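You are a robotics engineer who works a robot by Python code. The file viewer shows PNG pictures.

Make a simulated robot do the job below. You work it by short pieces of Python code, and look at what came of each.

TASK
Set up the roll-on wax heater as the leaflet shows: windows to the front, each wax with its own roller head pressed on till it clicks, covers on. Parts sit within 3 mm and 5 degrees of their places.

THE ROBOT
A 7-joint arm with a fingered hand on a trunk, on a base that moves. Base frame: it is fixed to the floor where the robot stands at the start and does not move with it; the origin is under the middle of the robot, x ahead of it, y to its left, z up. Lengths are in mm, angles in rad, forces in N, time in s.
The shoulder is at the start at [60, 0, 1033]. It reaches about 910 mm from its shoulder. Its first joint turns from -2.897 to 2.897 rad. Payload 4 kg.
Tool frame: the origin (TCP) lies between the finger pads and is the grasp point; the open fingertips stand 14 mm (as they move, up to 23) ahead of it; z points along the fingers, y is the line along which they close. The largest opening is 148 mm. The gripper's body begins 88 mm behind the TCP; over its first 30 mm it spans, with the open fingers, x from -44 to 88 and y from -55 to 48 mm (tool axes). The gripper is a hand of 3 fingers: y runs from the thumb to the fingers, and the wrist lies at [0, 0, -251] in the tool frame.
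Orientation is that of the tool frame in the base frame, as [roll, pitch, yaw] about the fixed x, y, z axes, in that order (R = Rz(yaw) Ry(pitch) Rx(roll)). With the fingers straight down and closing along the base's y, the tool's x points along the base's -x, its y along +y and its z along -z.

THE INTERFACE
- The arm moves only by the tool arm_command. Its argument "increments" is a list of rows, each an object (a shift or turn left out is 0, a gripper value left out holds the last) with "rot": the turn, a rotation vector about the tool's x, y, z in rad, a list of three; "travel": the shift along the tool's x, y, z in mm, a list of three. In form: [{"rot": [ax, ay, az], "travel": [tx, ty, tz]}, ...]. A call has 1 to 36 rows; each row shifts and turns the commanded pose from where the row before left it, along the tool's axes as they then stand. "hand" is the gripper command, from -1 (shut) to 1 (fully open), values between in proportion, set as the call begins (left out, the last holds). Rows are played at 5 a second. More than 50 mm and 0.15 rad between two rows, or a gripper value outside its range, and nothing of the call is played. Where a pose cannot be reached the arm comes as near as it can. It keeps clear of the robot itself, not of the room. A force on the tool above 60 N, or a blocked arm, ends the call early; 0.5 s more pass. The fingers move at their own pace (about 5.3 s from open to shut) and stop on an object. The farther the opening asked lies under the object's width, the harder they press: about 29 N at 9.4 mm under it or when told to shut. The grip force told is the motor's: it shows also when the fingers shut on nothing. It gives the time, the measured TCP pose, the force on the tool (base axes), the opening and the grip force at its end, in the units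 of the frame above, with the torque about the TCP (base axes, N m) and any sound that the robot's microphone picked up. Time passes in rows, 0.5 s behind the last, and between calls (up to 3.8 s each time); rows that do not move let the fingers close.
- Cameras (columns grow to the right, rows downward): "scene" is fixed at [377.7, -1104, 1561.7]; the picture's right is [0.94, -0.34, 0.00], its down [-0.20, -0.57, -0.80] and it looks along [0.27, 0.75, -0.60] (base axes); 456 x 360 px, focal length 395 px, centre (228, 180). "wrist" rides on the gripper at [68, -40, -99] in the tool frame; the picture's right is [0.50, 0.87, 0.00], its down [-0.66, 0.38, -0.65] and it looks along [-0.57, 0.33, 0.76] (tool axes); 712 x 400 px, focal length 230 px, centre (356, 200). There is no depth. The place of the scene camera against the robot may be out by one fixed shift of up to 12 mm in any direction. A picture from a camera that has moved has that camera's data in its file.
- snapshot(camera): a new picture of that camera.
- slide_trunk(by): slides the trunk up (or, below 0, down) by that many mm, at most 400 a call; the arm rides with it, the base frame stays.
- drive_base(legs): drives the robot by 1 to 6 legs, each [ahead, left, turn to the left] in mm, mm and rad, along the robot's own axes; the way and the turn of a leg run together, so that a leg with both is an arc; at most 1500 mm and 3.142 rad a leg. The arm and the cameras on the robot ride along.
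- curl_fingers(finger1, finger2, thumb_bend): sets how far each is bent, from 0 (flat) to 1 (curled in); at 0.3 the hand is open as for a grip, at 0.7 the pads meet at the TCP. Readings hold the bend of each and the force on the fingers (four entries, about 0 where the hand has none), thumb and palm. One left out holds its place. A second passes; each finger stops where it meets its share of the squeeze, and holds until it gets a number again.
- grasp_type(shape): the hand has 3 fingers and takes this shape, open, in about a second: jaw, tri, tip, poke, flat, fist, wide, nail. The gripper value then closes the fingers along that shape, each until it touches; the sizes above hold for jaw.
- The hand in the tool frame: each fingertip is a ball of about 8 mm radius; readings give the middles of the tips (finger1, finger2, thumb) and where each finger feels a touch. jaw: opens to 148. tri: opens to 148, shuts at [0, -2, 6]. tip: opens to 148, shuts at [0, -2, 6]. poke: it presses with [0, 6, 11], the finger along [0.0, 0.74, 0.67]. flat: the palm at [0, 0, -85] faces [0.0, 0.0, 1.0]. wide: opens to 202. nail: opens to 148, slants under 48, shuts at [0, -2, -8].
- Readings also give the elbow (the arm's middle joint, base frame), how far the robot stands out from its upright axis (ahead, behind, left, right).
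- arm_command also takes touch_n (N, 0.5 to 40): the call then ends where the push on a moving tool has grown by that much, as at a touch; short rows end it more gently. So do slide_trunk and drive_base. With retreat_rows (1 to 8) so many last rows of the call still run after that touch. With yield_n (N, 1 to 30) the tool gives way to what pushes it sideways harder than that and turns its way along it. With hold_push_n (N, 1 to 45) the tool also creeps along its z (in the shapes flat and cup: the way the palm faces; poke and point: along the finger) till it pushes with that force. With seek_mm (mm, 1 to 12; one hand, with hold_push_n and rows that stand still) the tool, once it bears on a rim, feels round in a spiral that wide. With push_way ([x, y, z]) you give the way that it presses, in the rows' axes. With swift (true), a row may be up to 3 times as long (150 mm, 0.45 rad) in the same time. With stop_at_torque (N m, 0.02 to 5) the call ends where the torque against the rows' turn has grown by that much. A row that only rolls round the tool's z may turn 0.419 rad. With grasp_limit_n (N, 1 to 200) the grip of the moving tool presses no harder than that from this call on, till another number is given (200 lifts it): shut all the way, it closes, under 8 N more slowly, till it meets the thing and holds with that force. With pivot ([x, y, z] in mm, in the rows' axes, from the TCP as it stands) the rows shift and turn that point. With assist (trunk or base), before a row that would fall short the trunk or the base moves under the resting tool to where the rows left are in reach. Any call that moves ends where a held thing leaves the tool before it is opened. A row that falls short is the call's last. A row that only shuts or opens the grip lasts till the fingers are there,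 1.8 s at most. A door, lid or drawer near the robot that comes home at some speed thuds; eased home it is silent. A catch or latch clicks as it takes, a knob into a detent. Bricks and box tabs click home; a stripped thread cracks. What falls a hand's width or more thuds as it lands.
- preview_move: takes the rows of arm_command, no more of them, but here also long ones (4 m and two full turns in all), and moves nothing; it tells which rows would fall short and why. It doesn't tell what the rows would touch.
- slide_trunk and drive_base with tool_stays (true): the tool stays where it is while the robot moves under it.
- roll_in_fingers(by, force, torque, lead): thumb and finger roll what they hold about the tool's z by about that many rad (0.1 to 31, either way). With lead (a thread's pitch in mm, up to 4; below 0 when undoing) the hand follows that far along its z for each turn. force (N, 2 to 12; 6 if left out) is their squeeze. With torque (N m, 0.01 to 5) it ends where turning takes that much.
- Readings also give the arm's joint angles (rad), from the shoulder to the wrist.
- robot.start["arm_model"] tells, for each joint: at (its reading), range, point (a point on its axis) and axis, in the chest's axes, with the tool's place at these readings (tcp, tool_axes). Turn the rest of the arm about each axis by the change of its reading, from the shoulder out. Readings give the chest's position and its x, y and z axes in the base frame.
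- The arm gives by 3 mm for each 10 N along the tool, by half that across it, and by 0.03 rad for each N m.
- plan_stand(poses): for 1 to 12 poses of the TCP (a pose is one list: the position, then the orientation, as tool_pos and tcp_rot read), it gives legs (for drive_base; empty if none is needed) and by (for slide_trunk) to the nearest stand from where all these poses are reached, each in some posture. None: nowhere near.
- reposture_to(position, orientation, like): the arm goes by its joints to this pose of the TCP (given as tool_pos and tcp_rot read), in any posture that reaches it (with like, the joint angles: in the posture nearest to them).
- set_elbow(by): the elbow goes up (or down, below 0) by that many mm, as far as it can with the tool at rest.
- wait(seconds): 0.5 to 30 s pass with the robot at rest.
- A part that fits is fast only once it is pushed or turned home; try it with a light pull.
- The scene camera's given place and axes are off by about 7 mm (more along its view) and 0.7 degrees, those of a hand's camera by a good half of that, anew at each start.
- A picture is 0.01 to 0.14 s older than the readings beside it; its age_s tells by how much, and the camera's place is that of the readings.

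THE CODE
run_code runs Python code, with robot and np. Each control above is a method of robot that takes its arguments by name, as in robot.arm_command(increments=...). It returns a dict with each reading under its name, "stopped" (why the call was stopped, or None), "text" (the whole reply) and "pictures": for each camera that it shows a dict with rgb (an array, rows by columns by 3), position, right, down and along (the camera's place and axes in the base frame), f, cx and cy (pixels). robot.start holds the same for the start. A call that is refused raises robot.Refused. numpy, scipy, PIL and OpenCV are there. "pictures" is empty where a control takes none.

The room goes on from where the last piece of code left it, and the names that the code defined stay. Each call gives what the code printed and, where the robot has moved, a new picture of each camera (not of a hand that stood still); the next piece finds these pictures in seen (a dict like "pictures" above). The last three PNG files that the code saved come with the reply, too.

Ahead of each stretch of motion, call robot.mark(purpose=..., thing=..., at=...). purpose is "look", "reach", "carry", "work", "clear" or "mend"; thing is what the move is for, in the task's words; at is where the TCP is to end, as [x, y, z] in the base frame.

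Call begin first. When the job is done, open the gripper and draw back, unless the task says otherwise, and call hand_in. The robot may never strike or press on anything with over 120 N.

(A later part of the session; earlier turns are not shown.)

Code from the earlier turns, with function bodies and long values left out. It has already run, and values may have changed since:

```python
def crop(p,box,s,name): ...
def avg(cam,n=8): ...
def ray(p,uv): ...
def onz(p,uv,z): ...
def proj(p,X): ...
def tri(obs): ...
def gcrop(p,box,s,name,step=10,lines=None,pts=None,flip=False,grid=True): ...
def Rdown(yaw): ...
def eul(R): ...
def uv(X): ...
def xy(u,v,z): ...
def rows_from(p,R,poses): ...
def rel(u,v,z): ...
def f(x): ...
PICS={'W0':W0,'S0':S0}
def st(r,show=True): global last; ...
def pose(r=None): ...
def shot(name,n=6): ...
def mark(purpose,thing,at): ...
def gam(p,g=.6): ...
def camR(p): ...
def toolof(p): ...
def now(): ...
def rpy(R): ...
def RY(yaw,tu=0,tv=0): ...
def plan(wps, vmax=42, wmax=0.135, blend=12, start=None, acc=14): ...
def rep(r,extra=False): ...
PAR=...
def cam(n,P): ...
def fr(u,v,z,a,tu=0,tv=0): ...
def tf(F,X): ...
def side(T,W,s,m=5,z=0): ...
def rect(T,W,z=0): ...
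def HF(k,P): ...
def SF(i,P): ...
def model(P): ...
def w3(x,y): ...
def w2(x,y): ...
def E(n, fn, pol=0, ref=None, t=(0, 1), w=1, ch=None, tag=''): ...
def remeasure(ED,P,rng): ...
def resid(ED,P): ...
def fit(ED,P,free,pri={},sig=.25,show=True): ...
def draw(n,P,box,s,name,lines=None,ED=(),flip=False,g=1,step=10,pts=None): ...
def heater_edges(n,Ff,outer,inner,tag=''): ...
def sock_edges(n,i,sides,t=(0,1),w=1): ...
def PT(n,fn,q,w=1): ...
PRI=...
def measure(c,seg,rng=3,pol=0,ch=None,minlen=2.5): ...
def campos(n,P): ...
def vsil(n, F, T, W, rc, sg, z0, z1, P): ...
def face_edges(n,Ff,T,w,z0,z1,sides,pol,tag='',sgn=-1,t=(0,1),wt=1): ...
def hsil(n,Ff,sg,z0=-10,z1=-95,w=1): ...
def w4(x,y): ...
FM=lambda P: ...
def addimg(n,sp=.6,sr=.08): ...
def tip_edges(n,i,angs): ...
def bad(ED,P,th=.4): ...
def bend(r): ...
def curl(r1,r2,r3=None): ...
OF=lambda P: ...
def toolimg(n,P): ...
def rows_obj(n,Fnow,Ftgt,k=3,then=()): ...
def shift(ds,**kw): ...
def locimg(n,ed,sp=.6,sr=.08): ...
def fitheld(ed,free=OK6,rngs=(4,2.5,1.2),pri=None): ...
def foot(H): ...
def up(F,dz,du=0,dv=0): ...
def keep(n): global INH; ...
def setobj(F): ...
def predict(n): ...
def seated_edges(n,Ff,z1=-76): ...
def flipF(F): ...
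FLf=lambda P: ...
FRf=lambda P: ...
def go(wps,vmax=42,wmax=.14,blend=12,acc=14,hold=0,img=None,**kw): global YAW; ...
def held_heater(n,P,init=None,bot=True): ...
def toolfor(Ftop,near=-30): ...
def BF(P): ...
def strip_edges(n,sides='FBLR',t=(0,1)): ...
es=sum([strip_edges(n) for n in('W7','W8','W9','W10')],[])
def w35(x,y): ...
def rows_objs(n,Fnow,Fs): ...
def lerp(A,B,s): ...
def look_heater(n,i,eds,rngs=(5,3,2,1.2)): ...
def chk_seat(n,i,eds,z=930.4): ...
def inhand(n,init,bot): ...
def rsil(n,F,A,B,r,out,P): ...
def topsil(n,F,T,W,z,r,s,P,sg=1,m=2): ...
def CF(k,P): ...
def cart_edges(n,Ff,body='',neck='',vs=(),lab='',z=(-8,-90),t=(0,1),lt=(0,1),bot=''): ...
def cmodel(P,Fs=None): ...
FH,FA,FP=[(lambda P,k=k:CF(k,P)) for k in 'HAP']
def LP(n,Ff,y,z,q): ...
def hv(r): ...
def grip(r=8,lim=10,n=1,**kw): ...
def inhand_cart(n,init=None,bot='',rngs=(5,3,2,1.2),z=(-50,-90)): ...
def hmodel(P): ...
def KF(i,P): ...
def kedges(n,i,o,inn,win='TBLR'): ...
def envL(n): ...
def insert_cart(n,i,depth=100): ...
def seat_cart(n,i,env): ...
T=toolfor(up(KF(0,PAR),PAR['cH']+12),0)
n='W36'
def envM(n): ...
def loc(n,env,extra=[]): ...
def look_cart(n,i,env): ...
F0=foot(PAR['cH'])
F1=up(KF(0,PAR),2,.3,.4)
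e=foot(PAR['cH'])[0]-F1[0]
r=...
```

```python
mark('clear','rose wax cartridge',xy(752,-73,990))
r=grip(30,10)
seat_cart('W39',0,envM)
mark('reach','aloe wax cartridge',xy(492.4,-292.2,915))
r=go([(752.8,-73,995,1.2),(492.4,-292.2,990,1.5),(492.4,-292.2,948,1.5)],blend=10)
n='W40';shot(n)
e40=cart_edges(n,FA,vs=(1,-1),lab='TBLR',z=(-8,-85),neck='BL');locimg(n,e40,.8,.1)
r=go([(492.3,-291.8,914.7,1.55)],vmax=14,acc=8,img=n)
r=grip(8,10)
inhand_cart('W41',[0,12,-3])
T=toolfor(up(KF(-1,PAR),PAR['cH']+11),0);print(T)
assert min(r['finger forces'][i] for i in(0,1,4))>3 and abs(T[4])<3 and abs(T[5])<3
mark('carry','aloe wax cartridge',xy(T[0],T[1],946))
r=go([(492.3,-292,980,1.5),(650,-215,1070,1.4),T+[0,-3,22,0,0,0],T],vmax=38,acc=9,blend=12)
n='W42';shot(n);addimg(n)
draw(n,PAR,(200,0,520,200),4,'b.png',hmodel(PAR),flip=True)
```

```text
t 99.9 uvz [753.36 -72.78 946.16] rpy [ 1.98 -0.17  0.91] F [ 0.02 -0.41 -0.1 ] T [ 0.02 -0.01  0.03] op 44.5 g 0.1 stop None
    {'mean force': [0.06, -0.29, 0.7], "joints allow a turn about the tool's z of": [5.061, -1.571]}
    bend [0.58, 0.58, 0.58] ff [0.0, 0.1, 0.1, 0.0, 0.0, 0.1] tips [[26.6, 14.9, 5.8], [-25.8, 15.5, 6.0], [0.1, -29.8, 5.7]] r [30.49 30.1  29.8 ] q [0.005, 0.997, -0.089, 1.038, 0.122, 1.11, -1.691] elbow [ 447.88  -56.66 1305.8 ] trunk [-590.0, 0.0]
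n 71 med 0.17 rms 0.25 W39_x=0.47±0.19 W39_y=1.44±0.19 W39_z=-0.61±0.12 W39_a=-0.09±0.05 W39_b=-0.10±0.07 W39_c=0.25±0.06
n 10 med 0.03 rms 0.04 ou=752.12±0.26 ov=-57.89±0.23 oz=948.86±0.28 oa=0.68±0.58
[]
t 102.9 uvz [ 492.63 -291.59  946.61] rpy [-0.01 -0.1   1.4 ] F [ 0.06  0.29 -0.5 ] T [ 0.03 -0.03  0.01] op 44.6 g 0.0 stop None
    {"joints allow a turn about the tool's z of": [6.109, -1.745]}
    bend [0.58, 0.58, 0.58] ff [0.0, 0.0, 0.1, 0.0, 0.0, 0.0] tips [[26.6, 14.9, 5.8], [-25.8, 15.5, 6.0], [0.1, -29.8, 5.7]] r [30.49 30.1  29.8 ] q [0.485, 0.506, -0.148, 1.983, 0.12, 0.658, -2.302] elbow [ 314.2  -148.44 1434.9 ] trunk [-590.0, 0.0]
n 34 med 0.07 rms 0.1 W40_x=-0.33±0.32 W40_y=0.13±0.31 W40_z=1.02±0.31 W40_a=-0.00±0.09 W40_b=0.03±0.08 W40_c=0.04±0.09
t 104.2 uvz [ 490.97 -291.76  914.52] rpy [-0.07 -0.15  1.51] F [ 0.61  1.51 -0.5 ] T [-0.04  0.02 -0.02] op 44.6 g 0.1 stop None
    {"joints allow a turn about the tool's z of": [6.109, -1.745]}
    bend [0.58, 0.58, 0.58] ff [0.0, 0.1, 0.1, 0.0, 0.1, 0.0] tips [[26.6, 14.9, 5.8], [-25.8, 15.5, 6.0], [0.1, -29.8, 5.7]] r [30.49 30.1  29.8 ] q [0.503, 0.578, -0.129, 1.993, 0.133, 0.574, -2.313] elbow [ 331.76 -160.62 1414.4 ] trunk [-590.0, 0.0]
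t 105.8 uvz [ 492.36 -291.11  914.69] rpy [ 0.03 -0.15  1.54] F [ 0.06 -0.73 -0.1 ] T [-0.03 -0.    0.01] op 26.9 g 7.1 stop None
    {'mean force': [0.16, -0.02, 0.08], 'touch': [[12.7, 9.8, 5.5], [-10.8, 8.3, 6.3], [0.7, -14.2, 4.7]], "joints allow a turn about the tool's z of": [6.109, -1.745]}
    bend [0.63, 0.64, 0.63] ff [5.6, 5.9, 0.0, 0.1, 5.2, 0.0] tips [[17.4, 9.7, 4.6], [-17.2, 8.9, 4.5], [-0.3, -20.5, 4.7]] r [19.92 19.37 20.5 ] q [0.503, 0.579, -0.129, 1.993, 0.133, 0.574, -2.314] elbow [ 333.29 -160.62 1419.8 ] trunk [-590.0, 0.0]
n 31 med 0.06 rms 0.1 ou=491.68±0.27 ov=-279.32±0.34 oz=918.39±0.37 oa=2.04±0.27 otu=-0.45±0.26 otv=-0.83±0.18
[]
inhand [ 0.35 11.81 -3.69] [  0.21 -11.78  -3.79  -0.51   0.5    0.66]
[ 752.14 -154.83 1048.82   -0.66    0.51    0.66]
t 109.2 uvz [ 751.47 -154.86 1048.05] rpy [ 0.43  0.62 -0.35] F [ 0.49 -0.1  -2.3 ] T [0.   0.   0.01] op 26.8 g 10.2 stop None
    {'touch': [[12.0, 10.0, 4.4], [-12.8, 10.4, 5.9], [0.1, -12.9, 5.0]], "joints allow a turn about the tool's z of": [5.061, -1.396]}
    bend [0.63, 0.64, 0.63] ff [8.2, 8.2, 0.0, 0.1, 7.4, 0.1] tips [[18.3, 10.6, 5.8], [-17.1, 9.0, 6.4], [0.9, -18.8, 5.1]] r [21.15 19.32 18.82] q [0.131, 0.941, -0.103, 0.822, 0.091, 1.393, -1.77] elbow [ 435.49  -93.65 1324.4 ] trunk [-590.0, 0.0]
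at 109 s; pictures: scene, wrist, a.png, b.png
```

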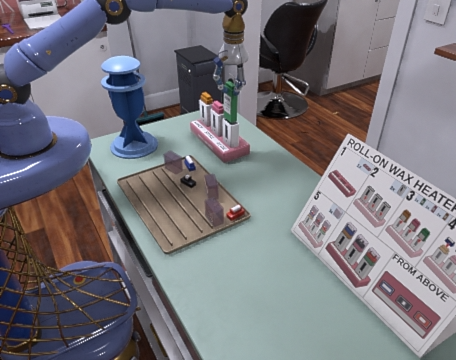

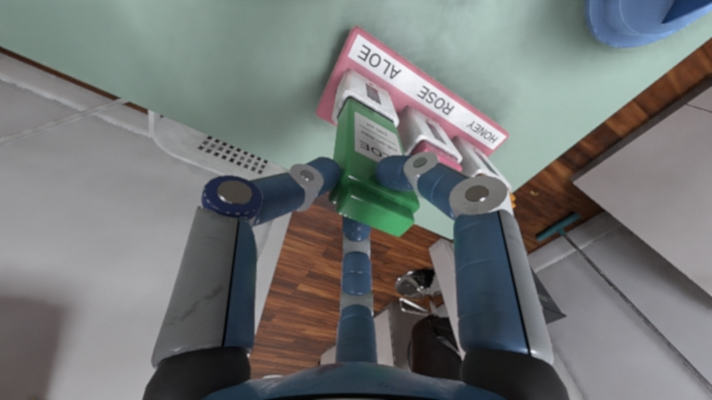

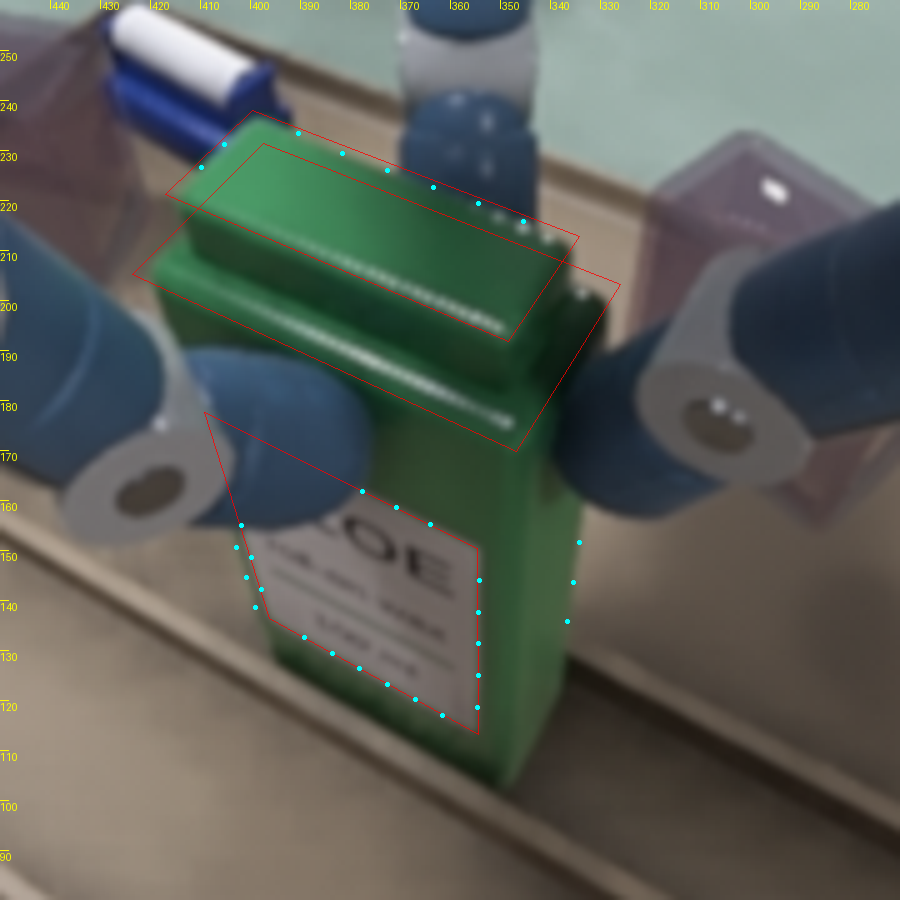

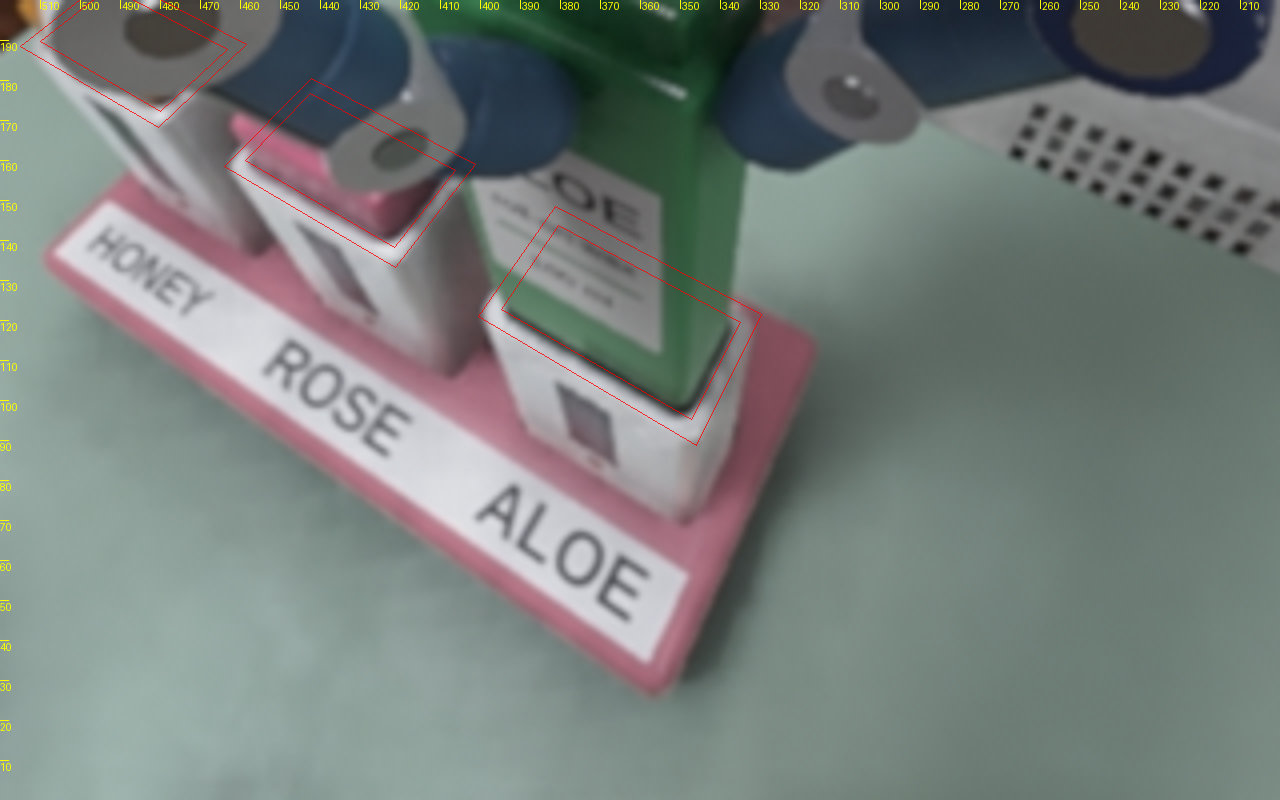

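```python
def envR(n): return strip_edges(n)+kedges(n,-1,'','')+kedges(n,0,'','')
loc('W42',envR)
inhand_cart('W42',rngs=(3,2,1.2),z=(-50,-90))
F0=foot(PAR['cH']);F1=up(KF(-1,PAR),2.5,.3,.3);print(F0[0],F1[0])
r=rep(robot.arm_command(increments=rows_objs('W42',F0,[lerp(F0,F1,.55),F1])),True)
look_cart('W43',-1,envR)
e=foot(PAR['cH'])[0]-F1[0];print(e)
if abs(e[0])<1 and abs(e[1])<1.3:
    r=insert_cart('W43',-1,97)
```

```text
n 30 med 0.15 rms 0.32 W42_x=0.36±0.45 W42_y=0.32±0.44 W42_z=0.29±0.53 W42_a=-0.08±0.08 W42_b=-0.09±0.09 W42_c=0.11±0.08
[('W42', 'stripF', -0.8), ('W42', 'k0winT', 0.5)]
n 30 med 0.04 rms 0.1 ou=752.03±0.27 ov=-142.36±0.33 oz=1052.26±0.36 oa=-0.40±0.27 otu=-0.99±0.26 otv=1.13±0.18
[('W42', 'vs1', 0.46)]
inhand [-0.02 12.23 -3.8 ] [  0.05 -12.14  -4.08   0.16   1.34  -0.59]
[ 749.83 -144.28  940.81] [ 752.27 -142.75  932.62]
t 110.1 uvz [ 753.17 -152.79 1039.81] rpy [ 1.4  -0.52 -0.3 ] F [-1.06  0.82 -1.  ] T [-0.04 -0.    0.  ] op 26.3 g 10.0 stop None
    {'touch': [[12.9, 10.9, 4.8], [-10.5, 9.8, 6.1], [0.4, -13.3, 5.1]], "joints allow a turn about the tool's z of": [5.061, -1.396]}
    bend [0.63, 0.64, 0.63] ff [8.5, 8.3, 0.1, 0.0, 6.9, 0.0] tips [[18.3, 10.6, 5.8], [-17.1, 9.0, 6.4], [0.9, -18.8, 5.1]] r [21.15 19.32 18.82] q [0.14, 0.927, -0.093, 0.873, 0.105, 1.339, -1.78] elbow [ 430.12  -96.55 1326.5 ] trunk [-590.0, 0.0]
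n 30 med 0.13 rms 0.38 W43_x=0.04±0.43 W43_y=-0.42±0.41 W43_z=0.74±0.52 W43_a=-0.10±0.08 W43_b=-0.05±0.09 W43_c=0.07±0.08
[('W43', 'stripF', -1.4), ('W43', 'k0winT', 0.5)]
pred [ 753.23 -141.25  933.12]
n 32 med 0.07 rms 0.12 ou=753.18±0.28 ov=-141.30±0.33 oz=1044.64±0.35 oa=0.11±0.27 otu=0.44±0.25 otv=-0.05±0.18
[]
inhand [ 0.08 12.1  -3.84] [  0.04 -12.04  -4.02  -0.33   0.85  -0.52]
foot [ 753.28 -140.45  933.16] mouth [ 751.97 -143.05  930.12] -0.15627654029794283
[1.01 2.3  0.54]
at 110 s; pictures: scene, wrist, a.png, b.png
```

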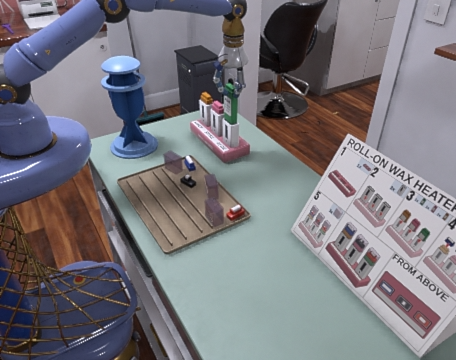

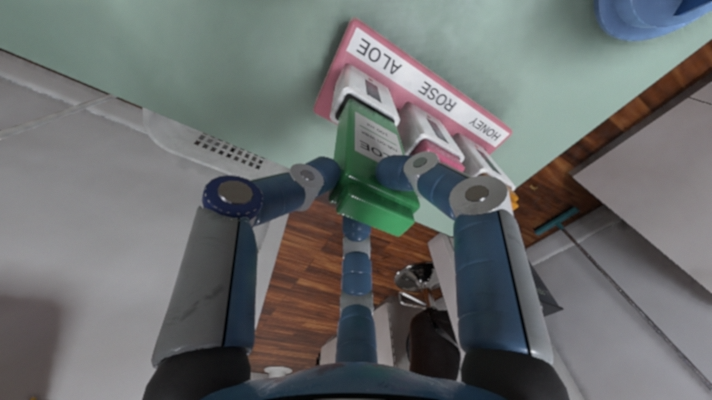

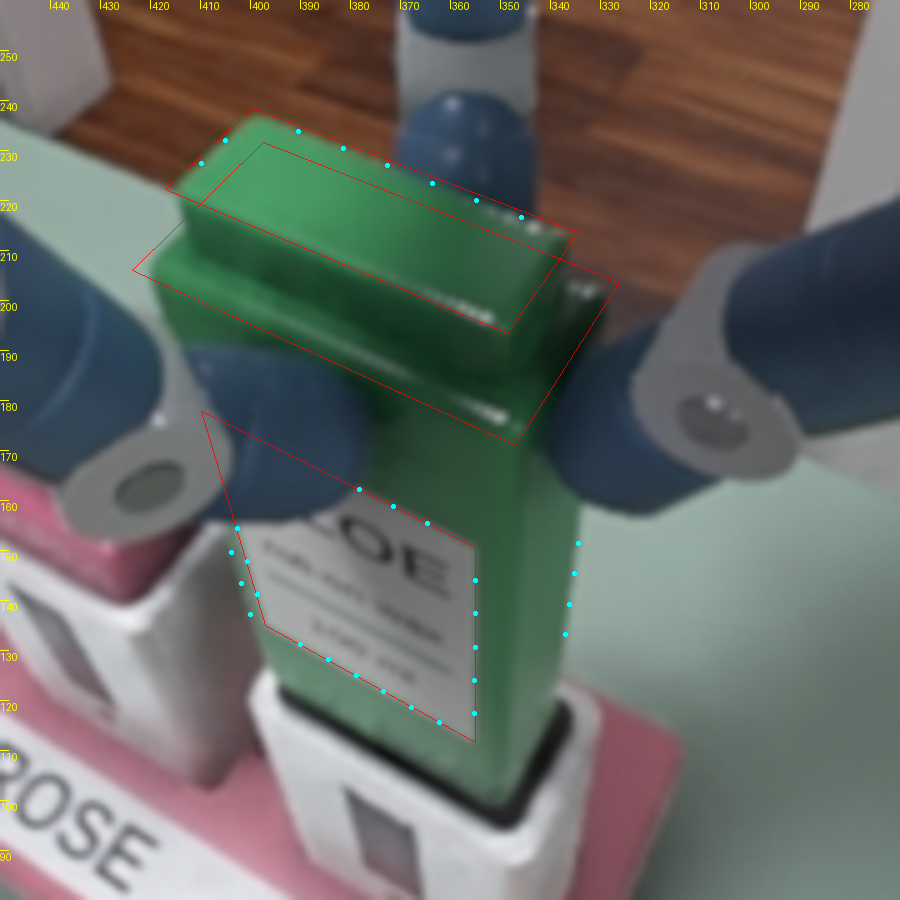

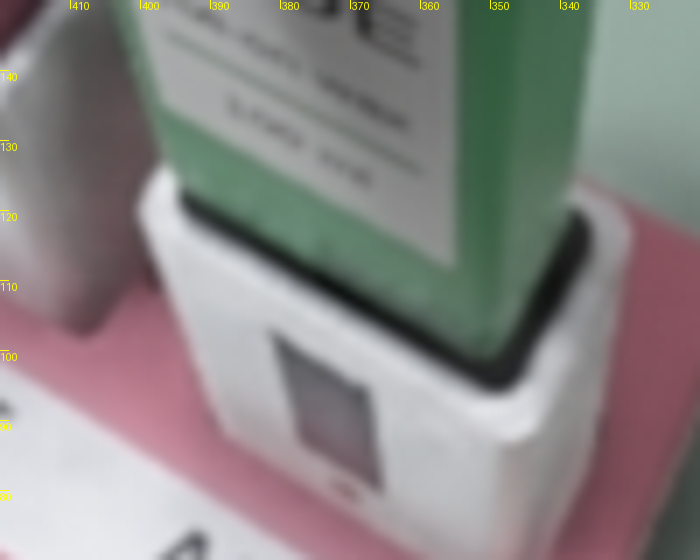

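```python
PAR['l1']=50.3
for rng in(2.5,1.2): remeasure(es,PAR,rng);fit(es,PAR,['l0','l1','lW'],show=rng<2)
def envR(n): return strip_edges(n)+kedges(n,-1,'','FR')+kedges(n,0,'','')
loc('W43',envR);predict('W43');F0=foot(PAR['cH']);print(F0[0])
F1=up(KF(-1,PAR),1.5,.3,.3)
r=rep(robot.arm_command(increments=rows_objs('W43',F0,[F1])),True)
look_cart('W44',-1,envR)
e=foot(PAR['cH'])[0]-F1[0];print(e)
if abs(e[0])<1 and abs(e[1])<1.3:
    r=insert_cart('W44',-1,97)
```

```text
n 78 med 0.05 rms 0.1 l0=26.78±0.07 l1=50.19±0.06 lW=241.50±0.11
n 41 med 0.14 rms 0.18 W43_x=0.52±0.39 W43_y=-0.10±0.34 W43_z=1.18±0.49 W43_a=-0.17±0.08 W43_b=0.02±0.08 W43_c=0.13±0.07
[('W43', 'k0winT', 0.59)]
[ 753.42 -140.3   933.44]
t 110.5 uvz [ 751.94 -156.98 1037.45] rpy [ 1.07 -0.33 -0.44] F [ 0.14 -0.84 -0.8 ] T [-0.03  0.02  0.  ] op 26.3 g 10.3 stop None
    {'touch': [[13.7, 11.2, 5.2], [-10.5, 10.1, 5.7], [0.1, -12.8, 4.6]], "joints allow a turn about the tool's z of": [5.061, -1.396]}
    bend [0.63, 0.64, 0.63] ff [8.3, 8.3, 0.1, 0.0, 6.8, 0.0] tips [[18.3, 10.6, 5.8], [-17.1, 9.0, 6.4], [0.9, -18.8, 5.1]] r [21.15 19.32 18.82] q [0.14, 0.927, -0.096, 0.878, 0.098, 1.337, -1.78] elbow [ 431.08  -94.3  1327.9 ] trunk [-590.0, 0.0]
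n 39 med 0.14 rms 0.29 W44_x=0.56±0.40 W44_y=0.77±0.40 W44_z=1.64±0.51 W44_a=-0.20±0.08 W44_b=0.07±0.09 W44_c=0.26±0.07
[('W44', 'k-1iR', 1.1), ('W44', 'k0winT', 0.6)]
pred [ 751.62 -144.17  931.38]
n 33 med 0.06 rms 0.11 ou=752.11±0.27 ov=-144.21±0.33 oz=1042.90±0.35 oa=0.16±0.26 otu=0.02±0.25 otv=0.25±0.18
[]
inhand [ 0.11 12.09 -3.87] [  0.07 -12.03  -4.04  -0.34   0.85  -0.5 ]
foot [ 751.63 -144.17  931.41] mouth [ 751.97 -143.05  930.12] -0.15627654029794283
[-0.64 -1.42 -0.21]
at 111 s; pictures: scene, wrist, a.png, b.png
```

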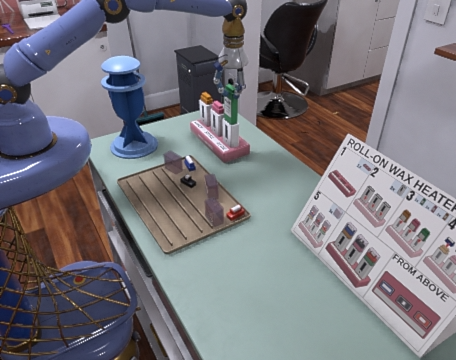

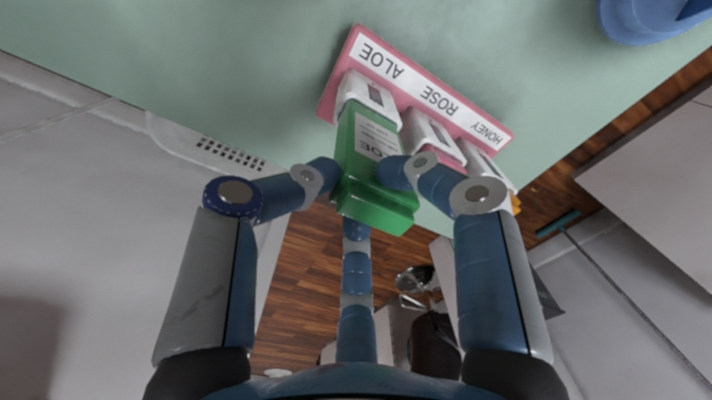

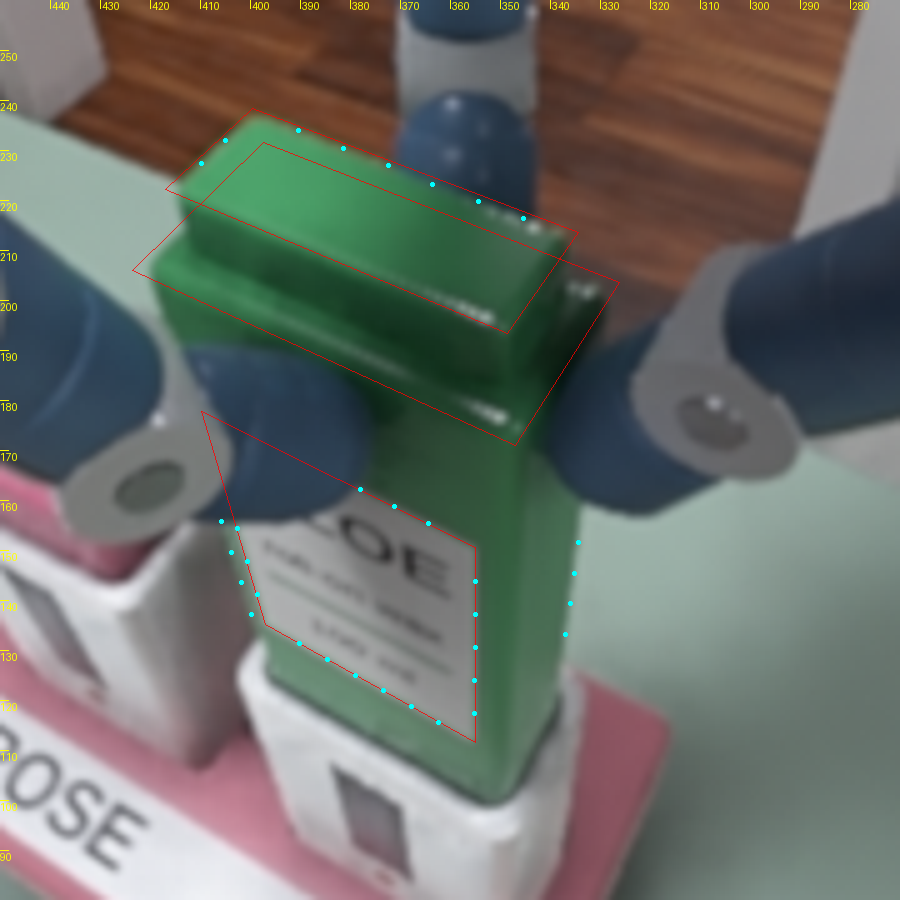

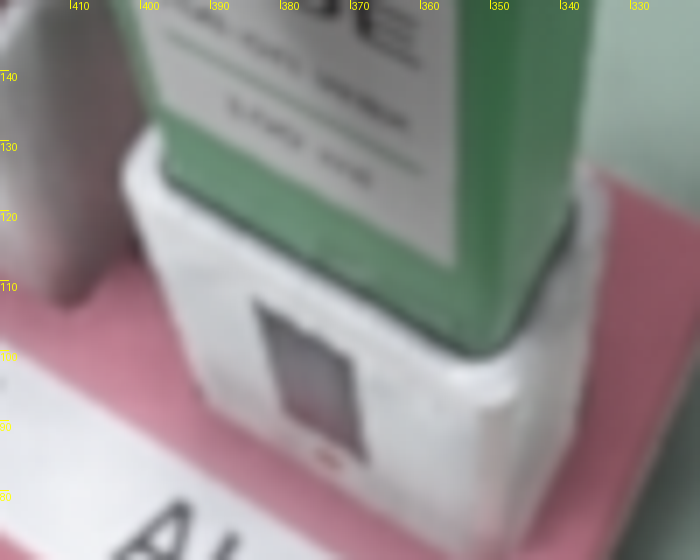

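```python
r=insert_cart('W44',-1,97)
if now()[0][2]<950:
    mark('clear','aloe wax cartridge',xy(752,-155,990))
    r=grip(30,10)
    seat_cart('W45',-1,lambda n:strip_edges(n)+kedges(n,-1,'','','BLR'))
gcrop(cam('W28',PAR),(0,0,420,230),3.4,'b.png',grid=False,flip=True,step=20)
gcrop(cam('W40',PAR),(100,60,560,300),3.1,'c.png',grid=False,flip=True,step=20)
```

```text
t 116.2 uvz [ 752.46 -155.53  945.89] rpy [ 1.02 -0.57 -0.88] F [-0.55 -0.2  -0.4 ] T [-0.01  0.04 -0.02] op 26.3 g 10.1 stop stopped in row 25: the force on the tool changed by as much as was asked; the commanded pose now lies on the row's line, as far along as the tool got
    {'touch': [[12.6, 11.5, 4.7], [-10.8, 10.0, 6.7], [-0.1, -13.7, 4.6]], "joints allow a turn about the tool's z of": [5.061, -1.396], 'stopped in row 25': "the force on the tool changed by as much as was asked; the commanded pose now lies on the row's line, as far along as the tool got"}
    bend [0.63, 0.64, 0.63] ff [9.5, 9.4, 0.0, 0.0, 6.5, 0.0] tips [[18.3, 10.6, 5.8], [-17.1, 9.0, 6.4], [0.9, -18.8, 5.1]] r [21.15 19.32 18.82] q [0.143, 1.018, -0.079, 0.997, 0.096, 1.122, -1.778] elbow [ 445.67  -97.82 1301.  ] trunk [-590.0, 0.0]
t 117.7 uvz [ 752.63 -155.44  945.64] rpy [ 1.03 -0.6  -0.89] F [-0.29 -0.45 -0.4 ] T [ 0.02 -0.02  0.02] op 43.2 g 0.0 stop None
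    {'mean force': [-0.14, -0.12, 0.41], "joints allow a turn about the tool's z of": [5.061, -1.396]}
    bend [0.58, 0.58, 0.58] ff [0.0, 0.0, 0.0, 0.0, 0.1, 0.0] tips [[26.0, 15.6, 5.8], [-26.0, 15.8, 5.5], [0.6, -29.9, 6.0]] r [30.32 30.42 29.91] q [0.143, 1.019, -0.079, 0.997, 0.096, 1.121, -1.778] elbow [ 445.67  -97.82 1301.  ] trunk [-590.0, 0.0]
n 29 med 0.07 rms 0.16 W45_x=-0.15±0.34 W45_y=-0.05±0.26 W45_z=-0.16±0.45 W45_a=-0.26±0.08 W45_b=-0.10±0.10 W45_c=0.03±0.07
n 10 med 0.11 rms 0.32 ou=751.81±0.28 ov=-143.79±0.20 oz=949.78±0.28 oa=-0.18±0.77
[]
at 118 s; pictures: scene, wrist, a.png, b.png, c.png
```

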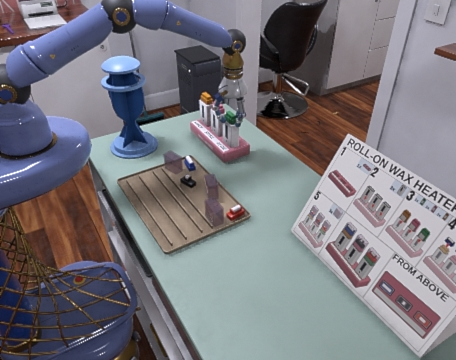

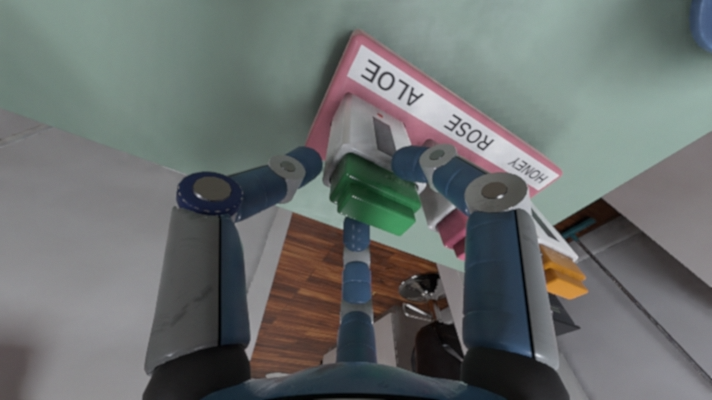

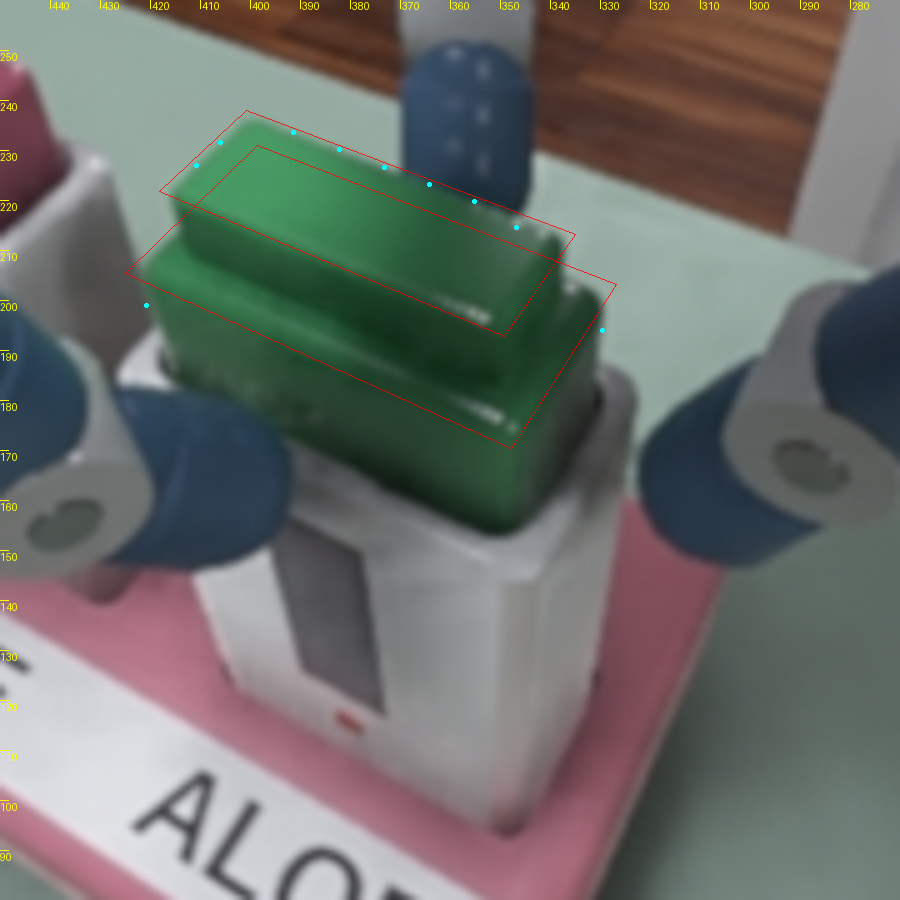

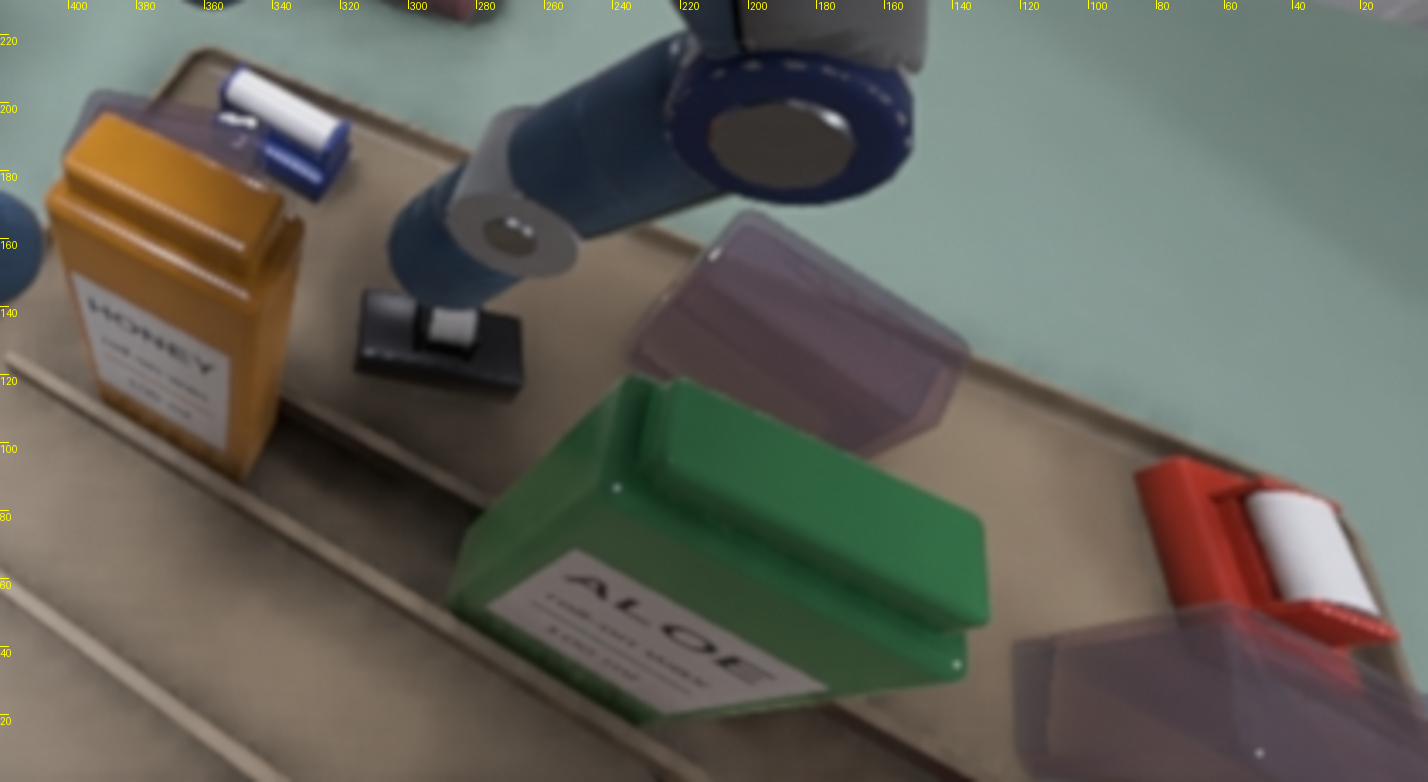

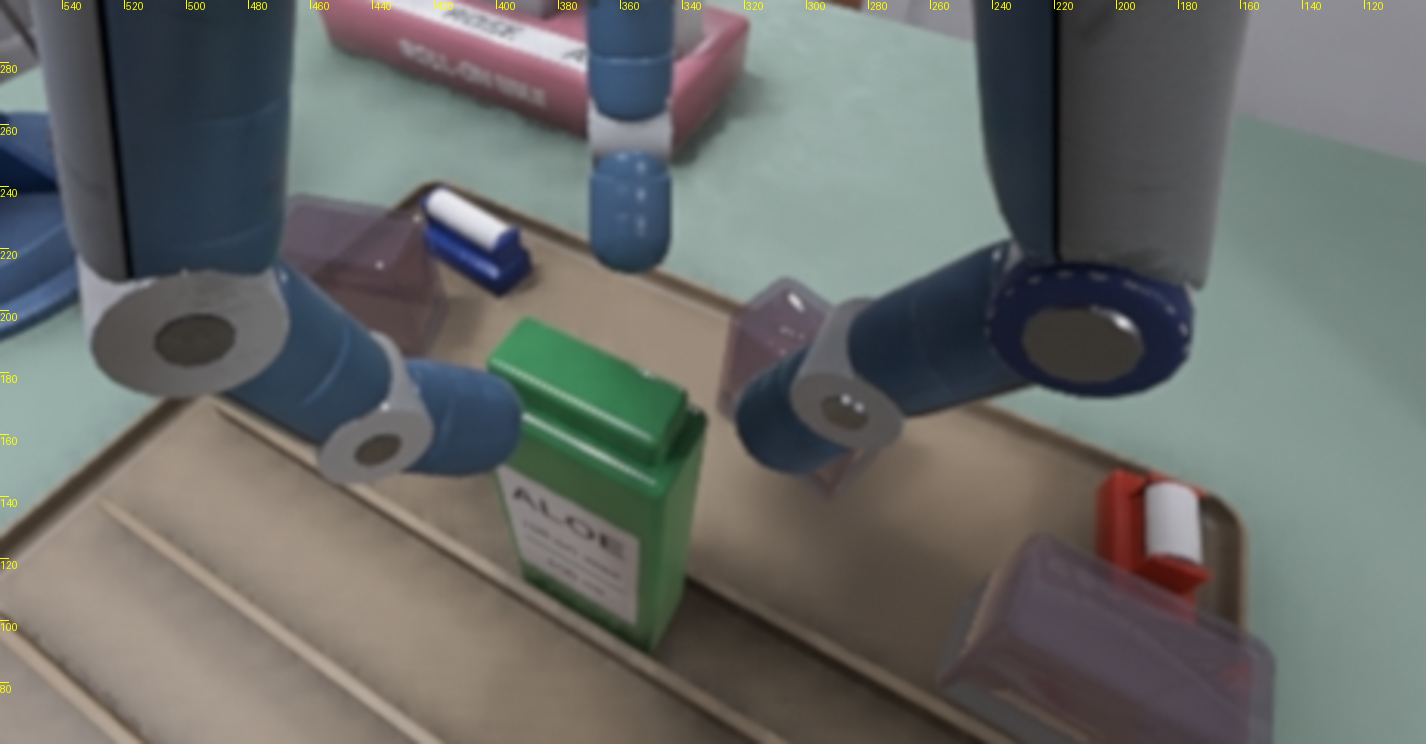

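```python
for k,o in dict(blue=[('W28',(336.2,198.5)),('W40',(408.4,229.4)),('S0',(189.3,159.5))],black=[('W28',(287,133.8)),('W3',w3(602,360)),('W4',w4(557,200))],red=[('W28',(34,68)),('W40',(181.6,131.6)),('S0',(235.7,208.3))],
  trayBL=[('W28',(420-205/3.4,230-47/3.4)),('W40',(560-435/3.1,300-182/3.1)),('S0',(189.5,154.7))],trayBR=[('W40',(560-1235/3.1,300-503/3.1)),('S0',(251,216))]).items():
    print(k,*tri([(cam(n,PAR),q) for n,q in o]))
def box(F,T,W,z0,z1): return [tf(F,rect(T,W,z0)),tf(F,rect(T,W,z1))]+[tf(F,[[a*T/2,b*W/2,z0],[a*T/2,b*W/2,z1]]) for a in(-1,1) for b in(-1,1)]
gcrop(cam('sW45',PAR),(150,140,260,235),11,'a.png',grid=False)
gcrop(cam('W29',PAR),(0,0,420,240),3.4,'b.png',grid=False,flip=True,step=20)
gcrop(cam('W41',PAR),(100,60,560,300),3.1,'c.png',grid=False,flip=True,step=20)
```

```text
blue [ 588.71 -150.21  836.36] [array([-0.2, -0. ]), array([0.3, 0.4]), array([-0. ,  0.2])]
black [ 538.72 -230.13  838.14] [array([0. , 0.1]), array([-0. , -0.1]), array([-0. ,  0.1])]
red [ 595.87 -431.63  832.38] [array([0.5, 0.1]), array([-0.2, -0.4]), array([ 0.1, -0.1])]
trayBL [ 613.11 -102.14  820.06] [array([-0.6, -0.4]), array([1.3, 0.5]), array([0.3, 0.1])]
trayBR [ 631.08 -459.6   810.33] [array([ 0.5, -1.7]), array([ 0.4, -0.5])]
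at 118 s; pictures: a.png, b.png, c.png
```

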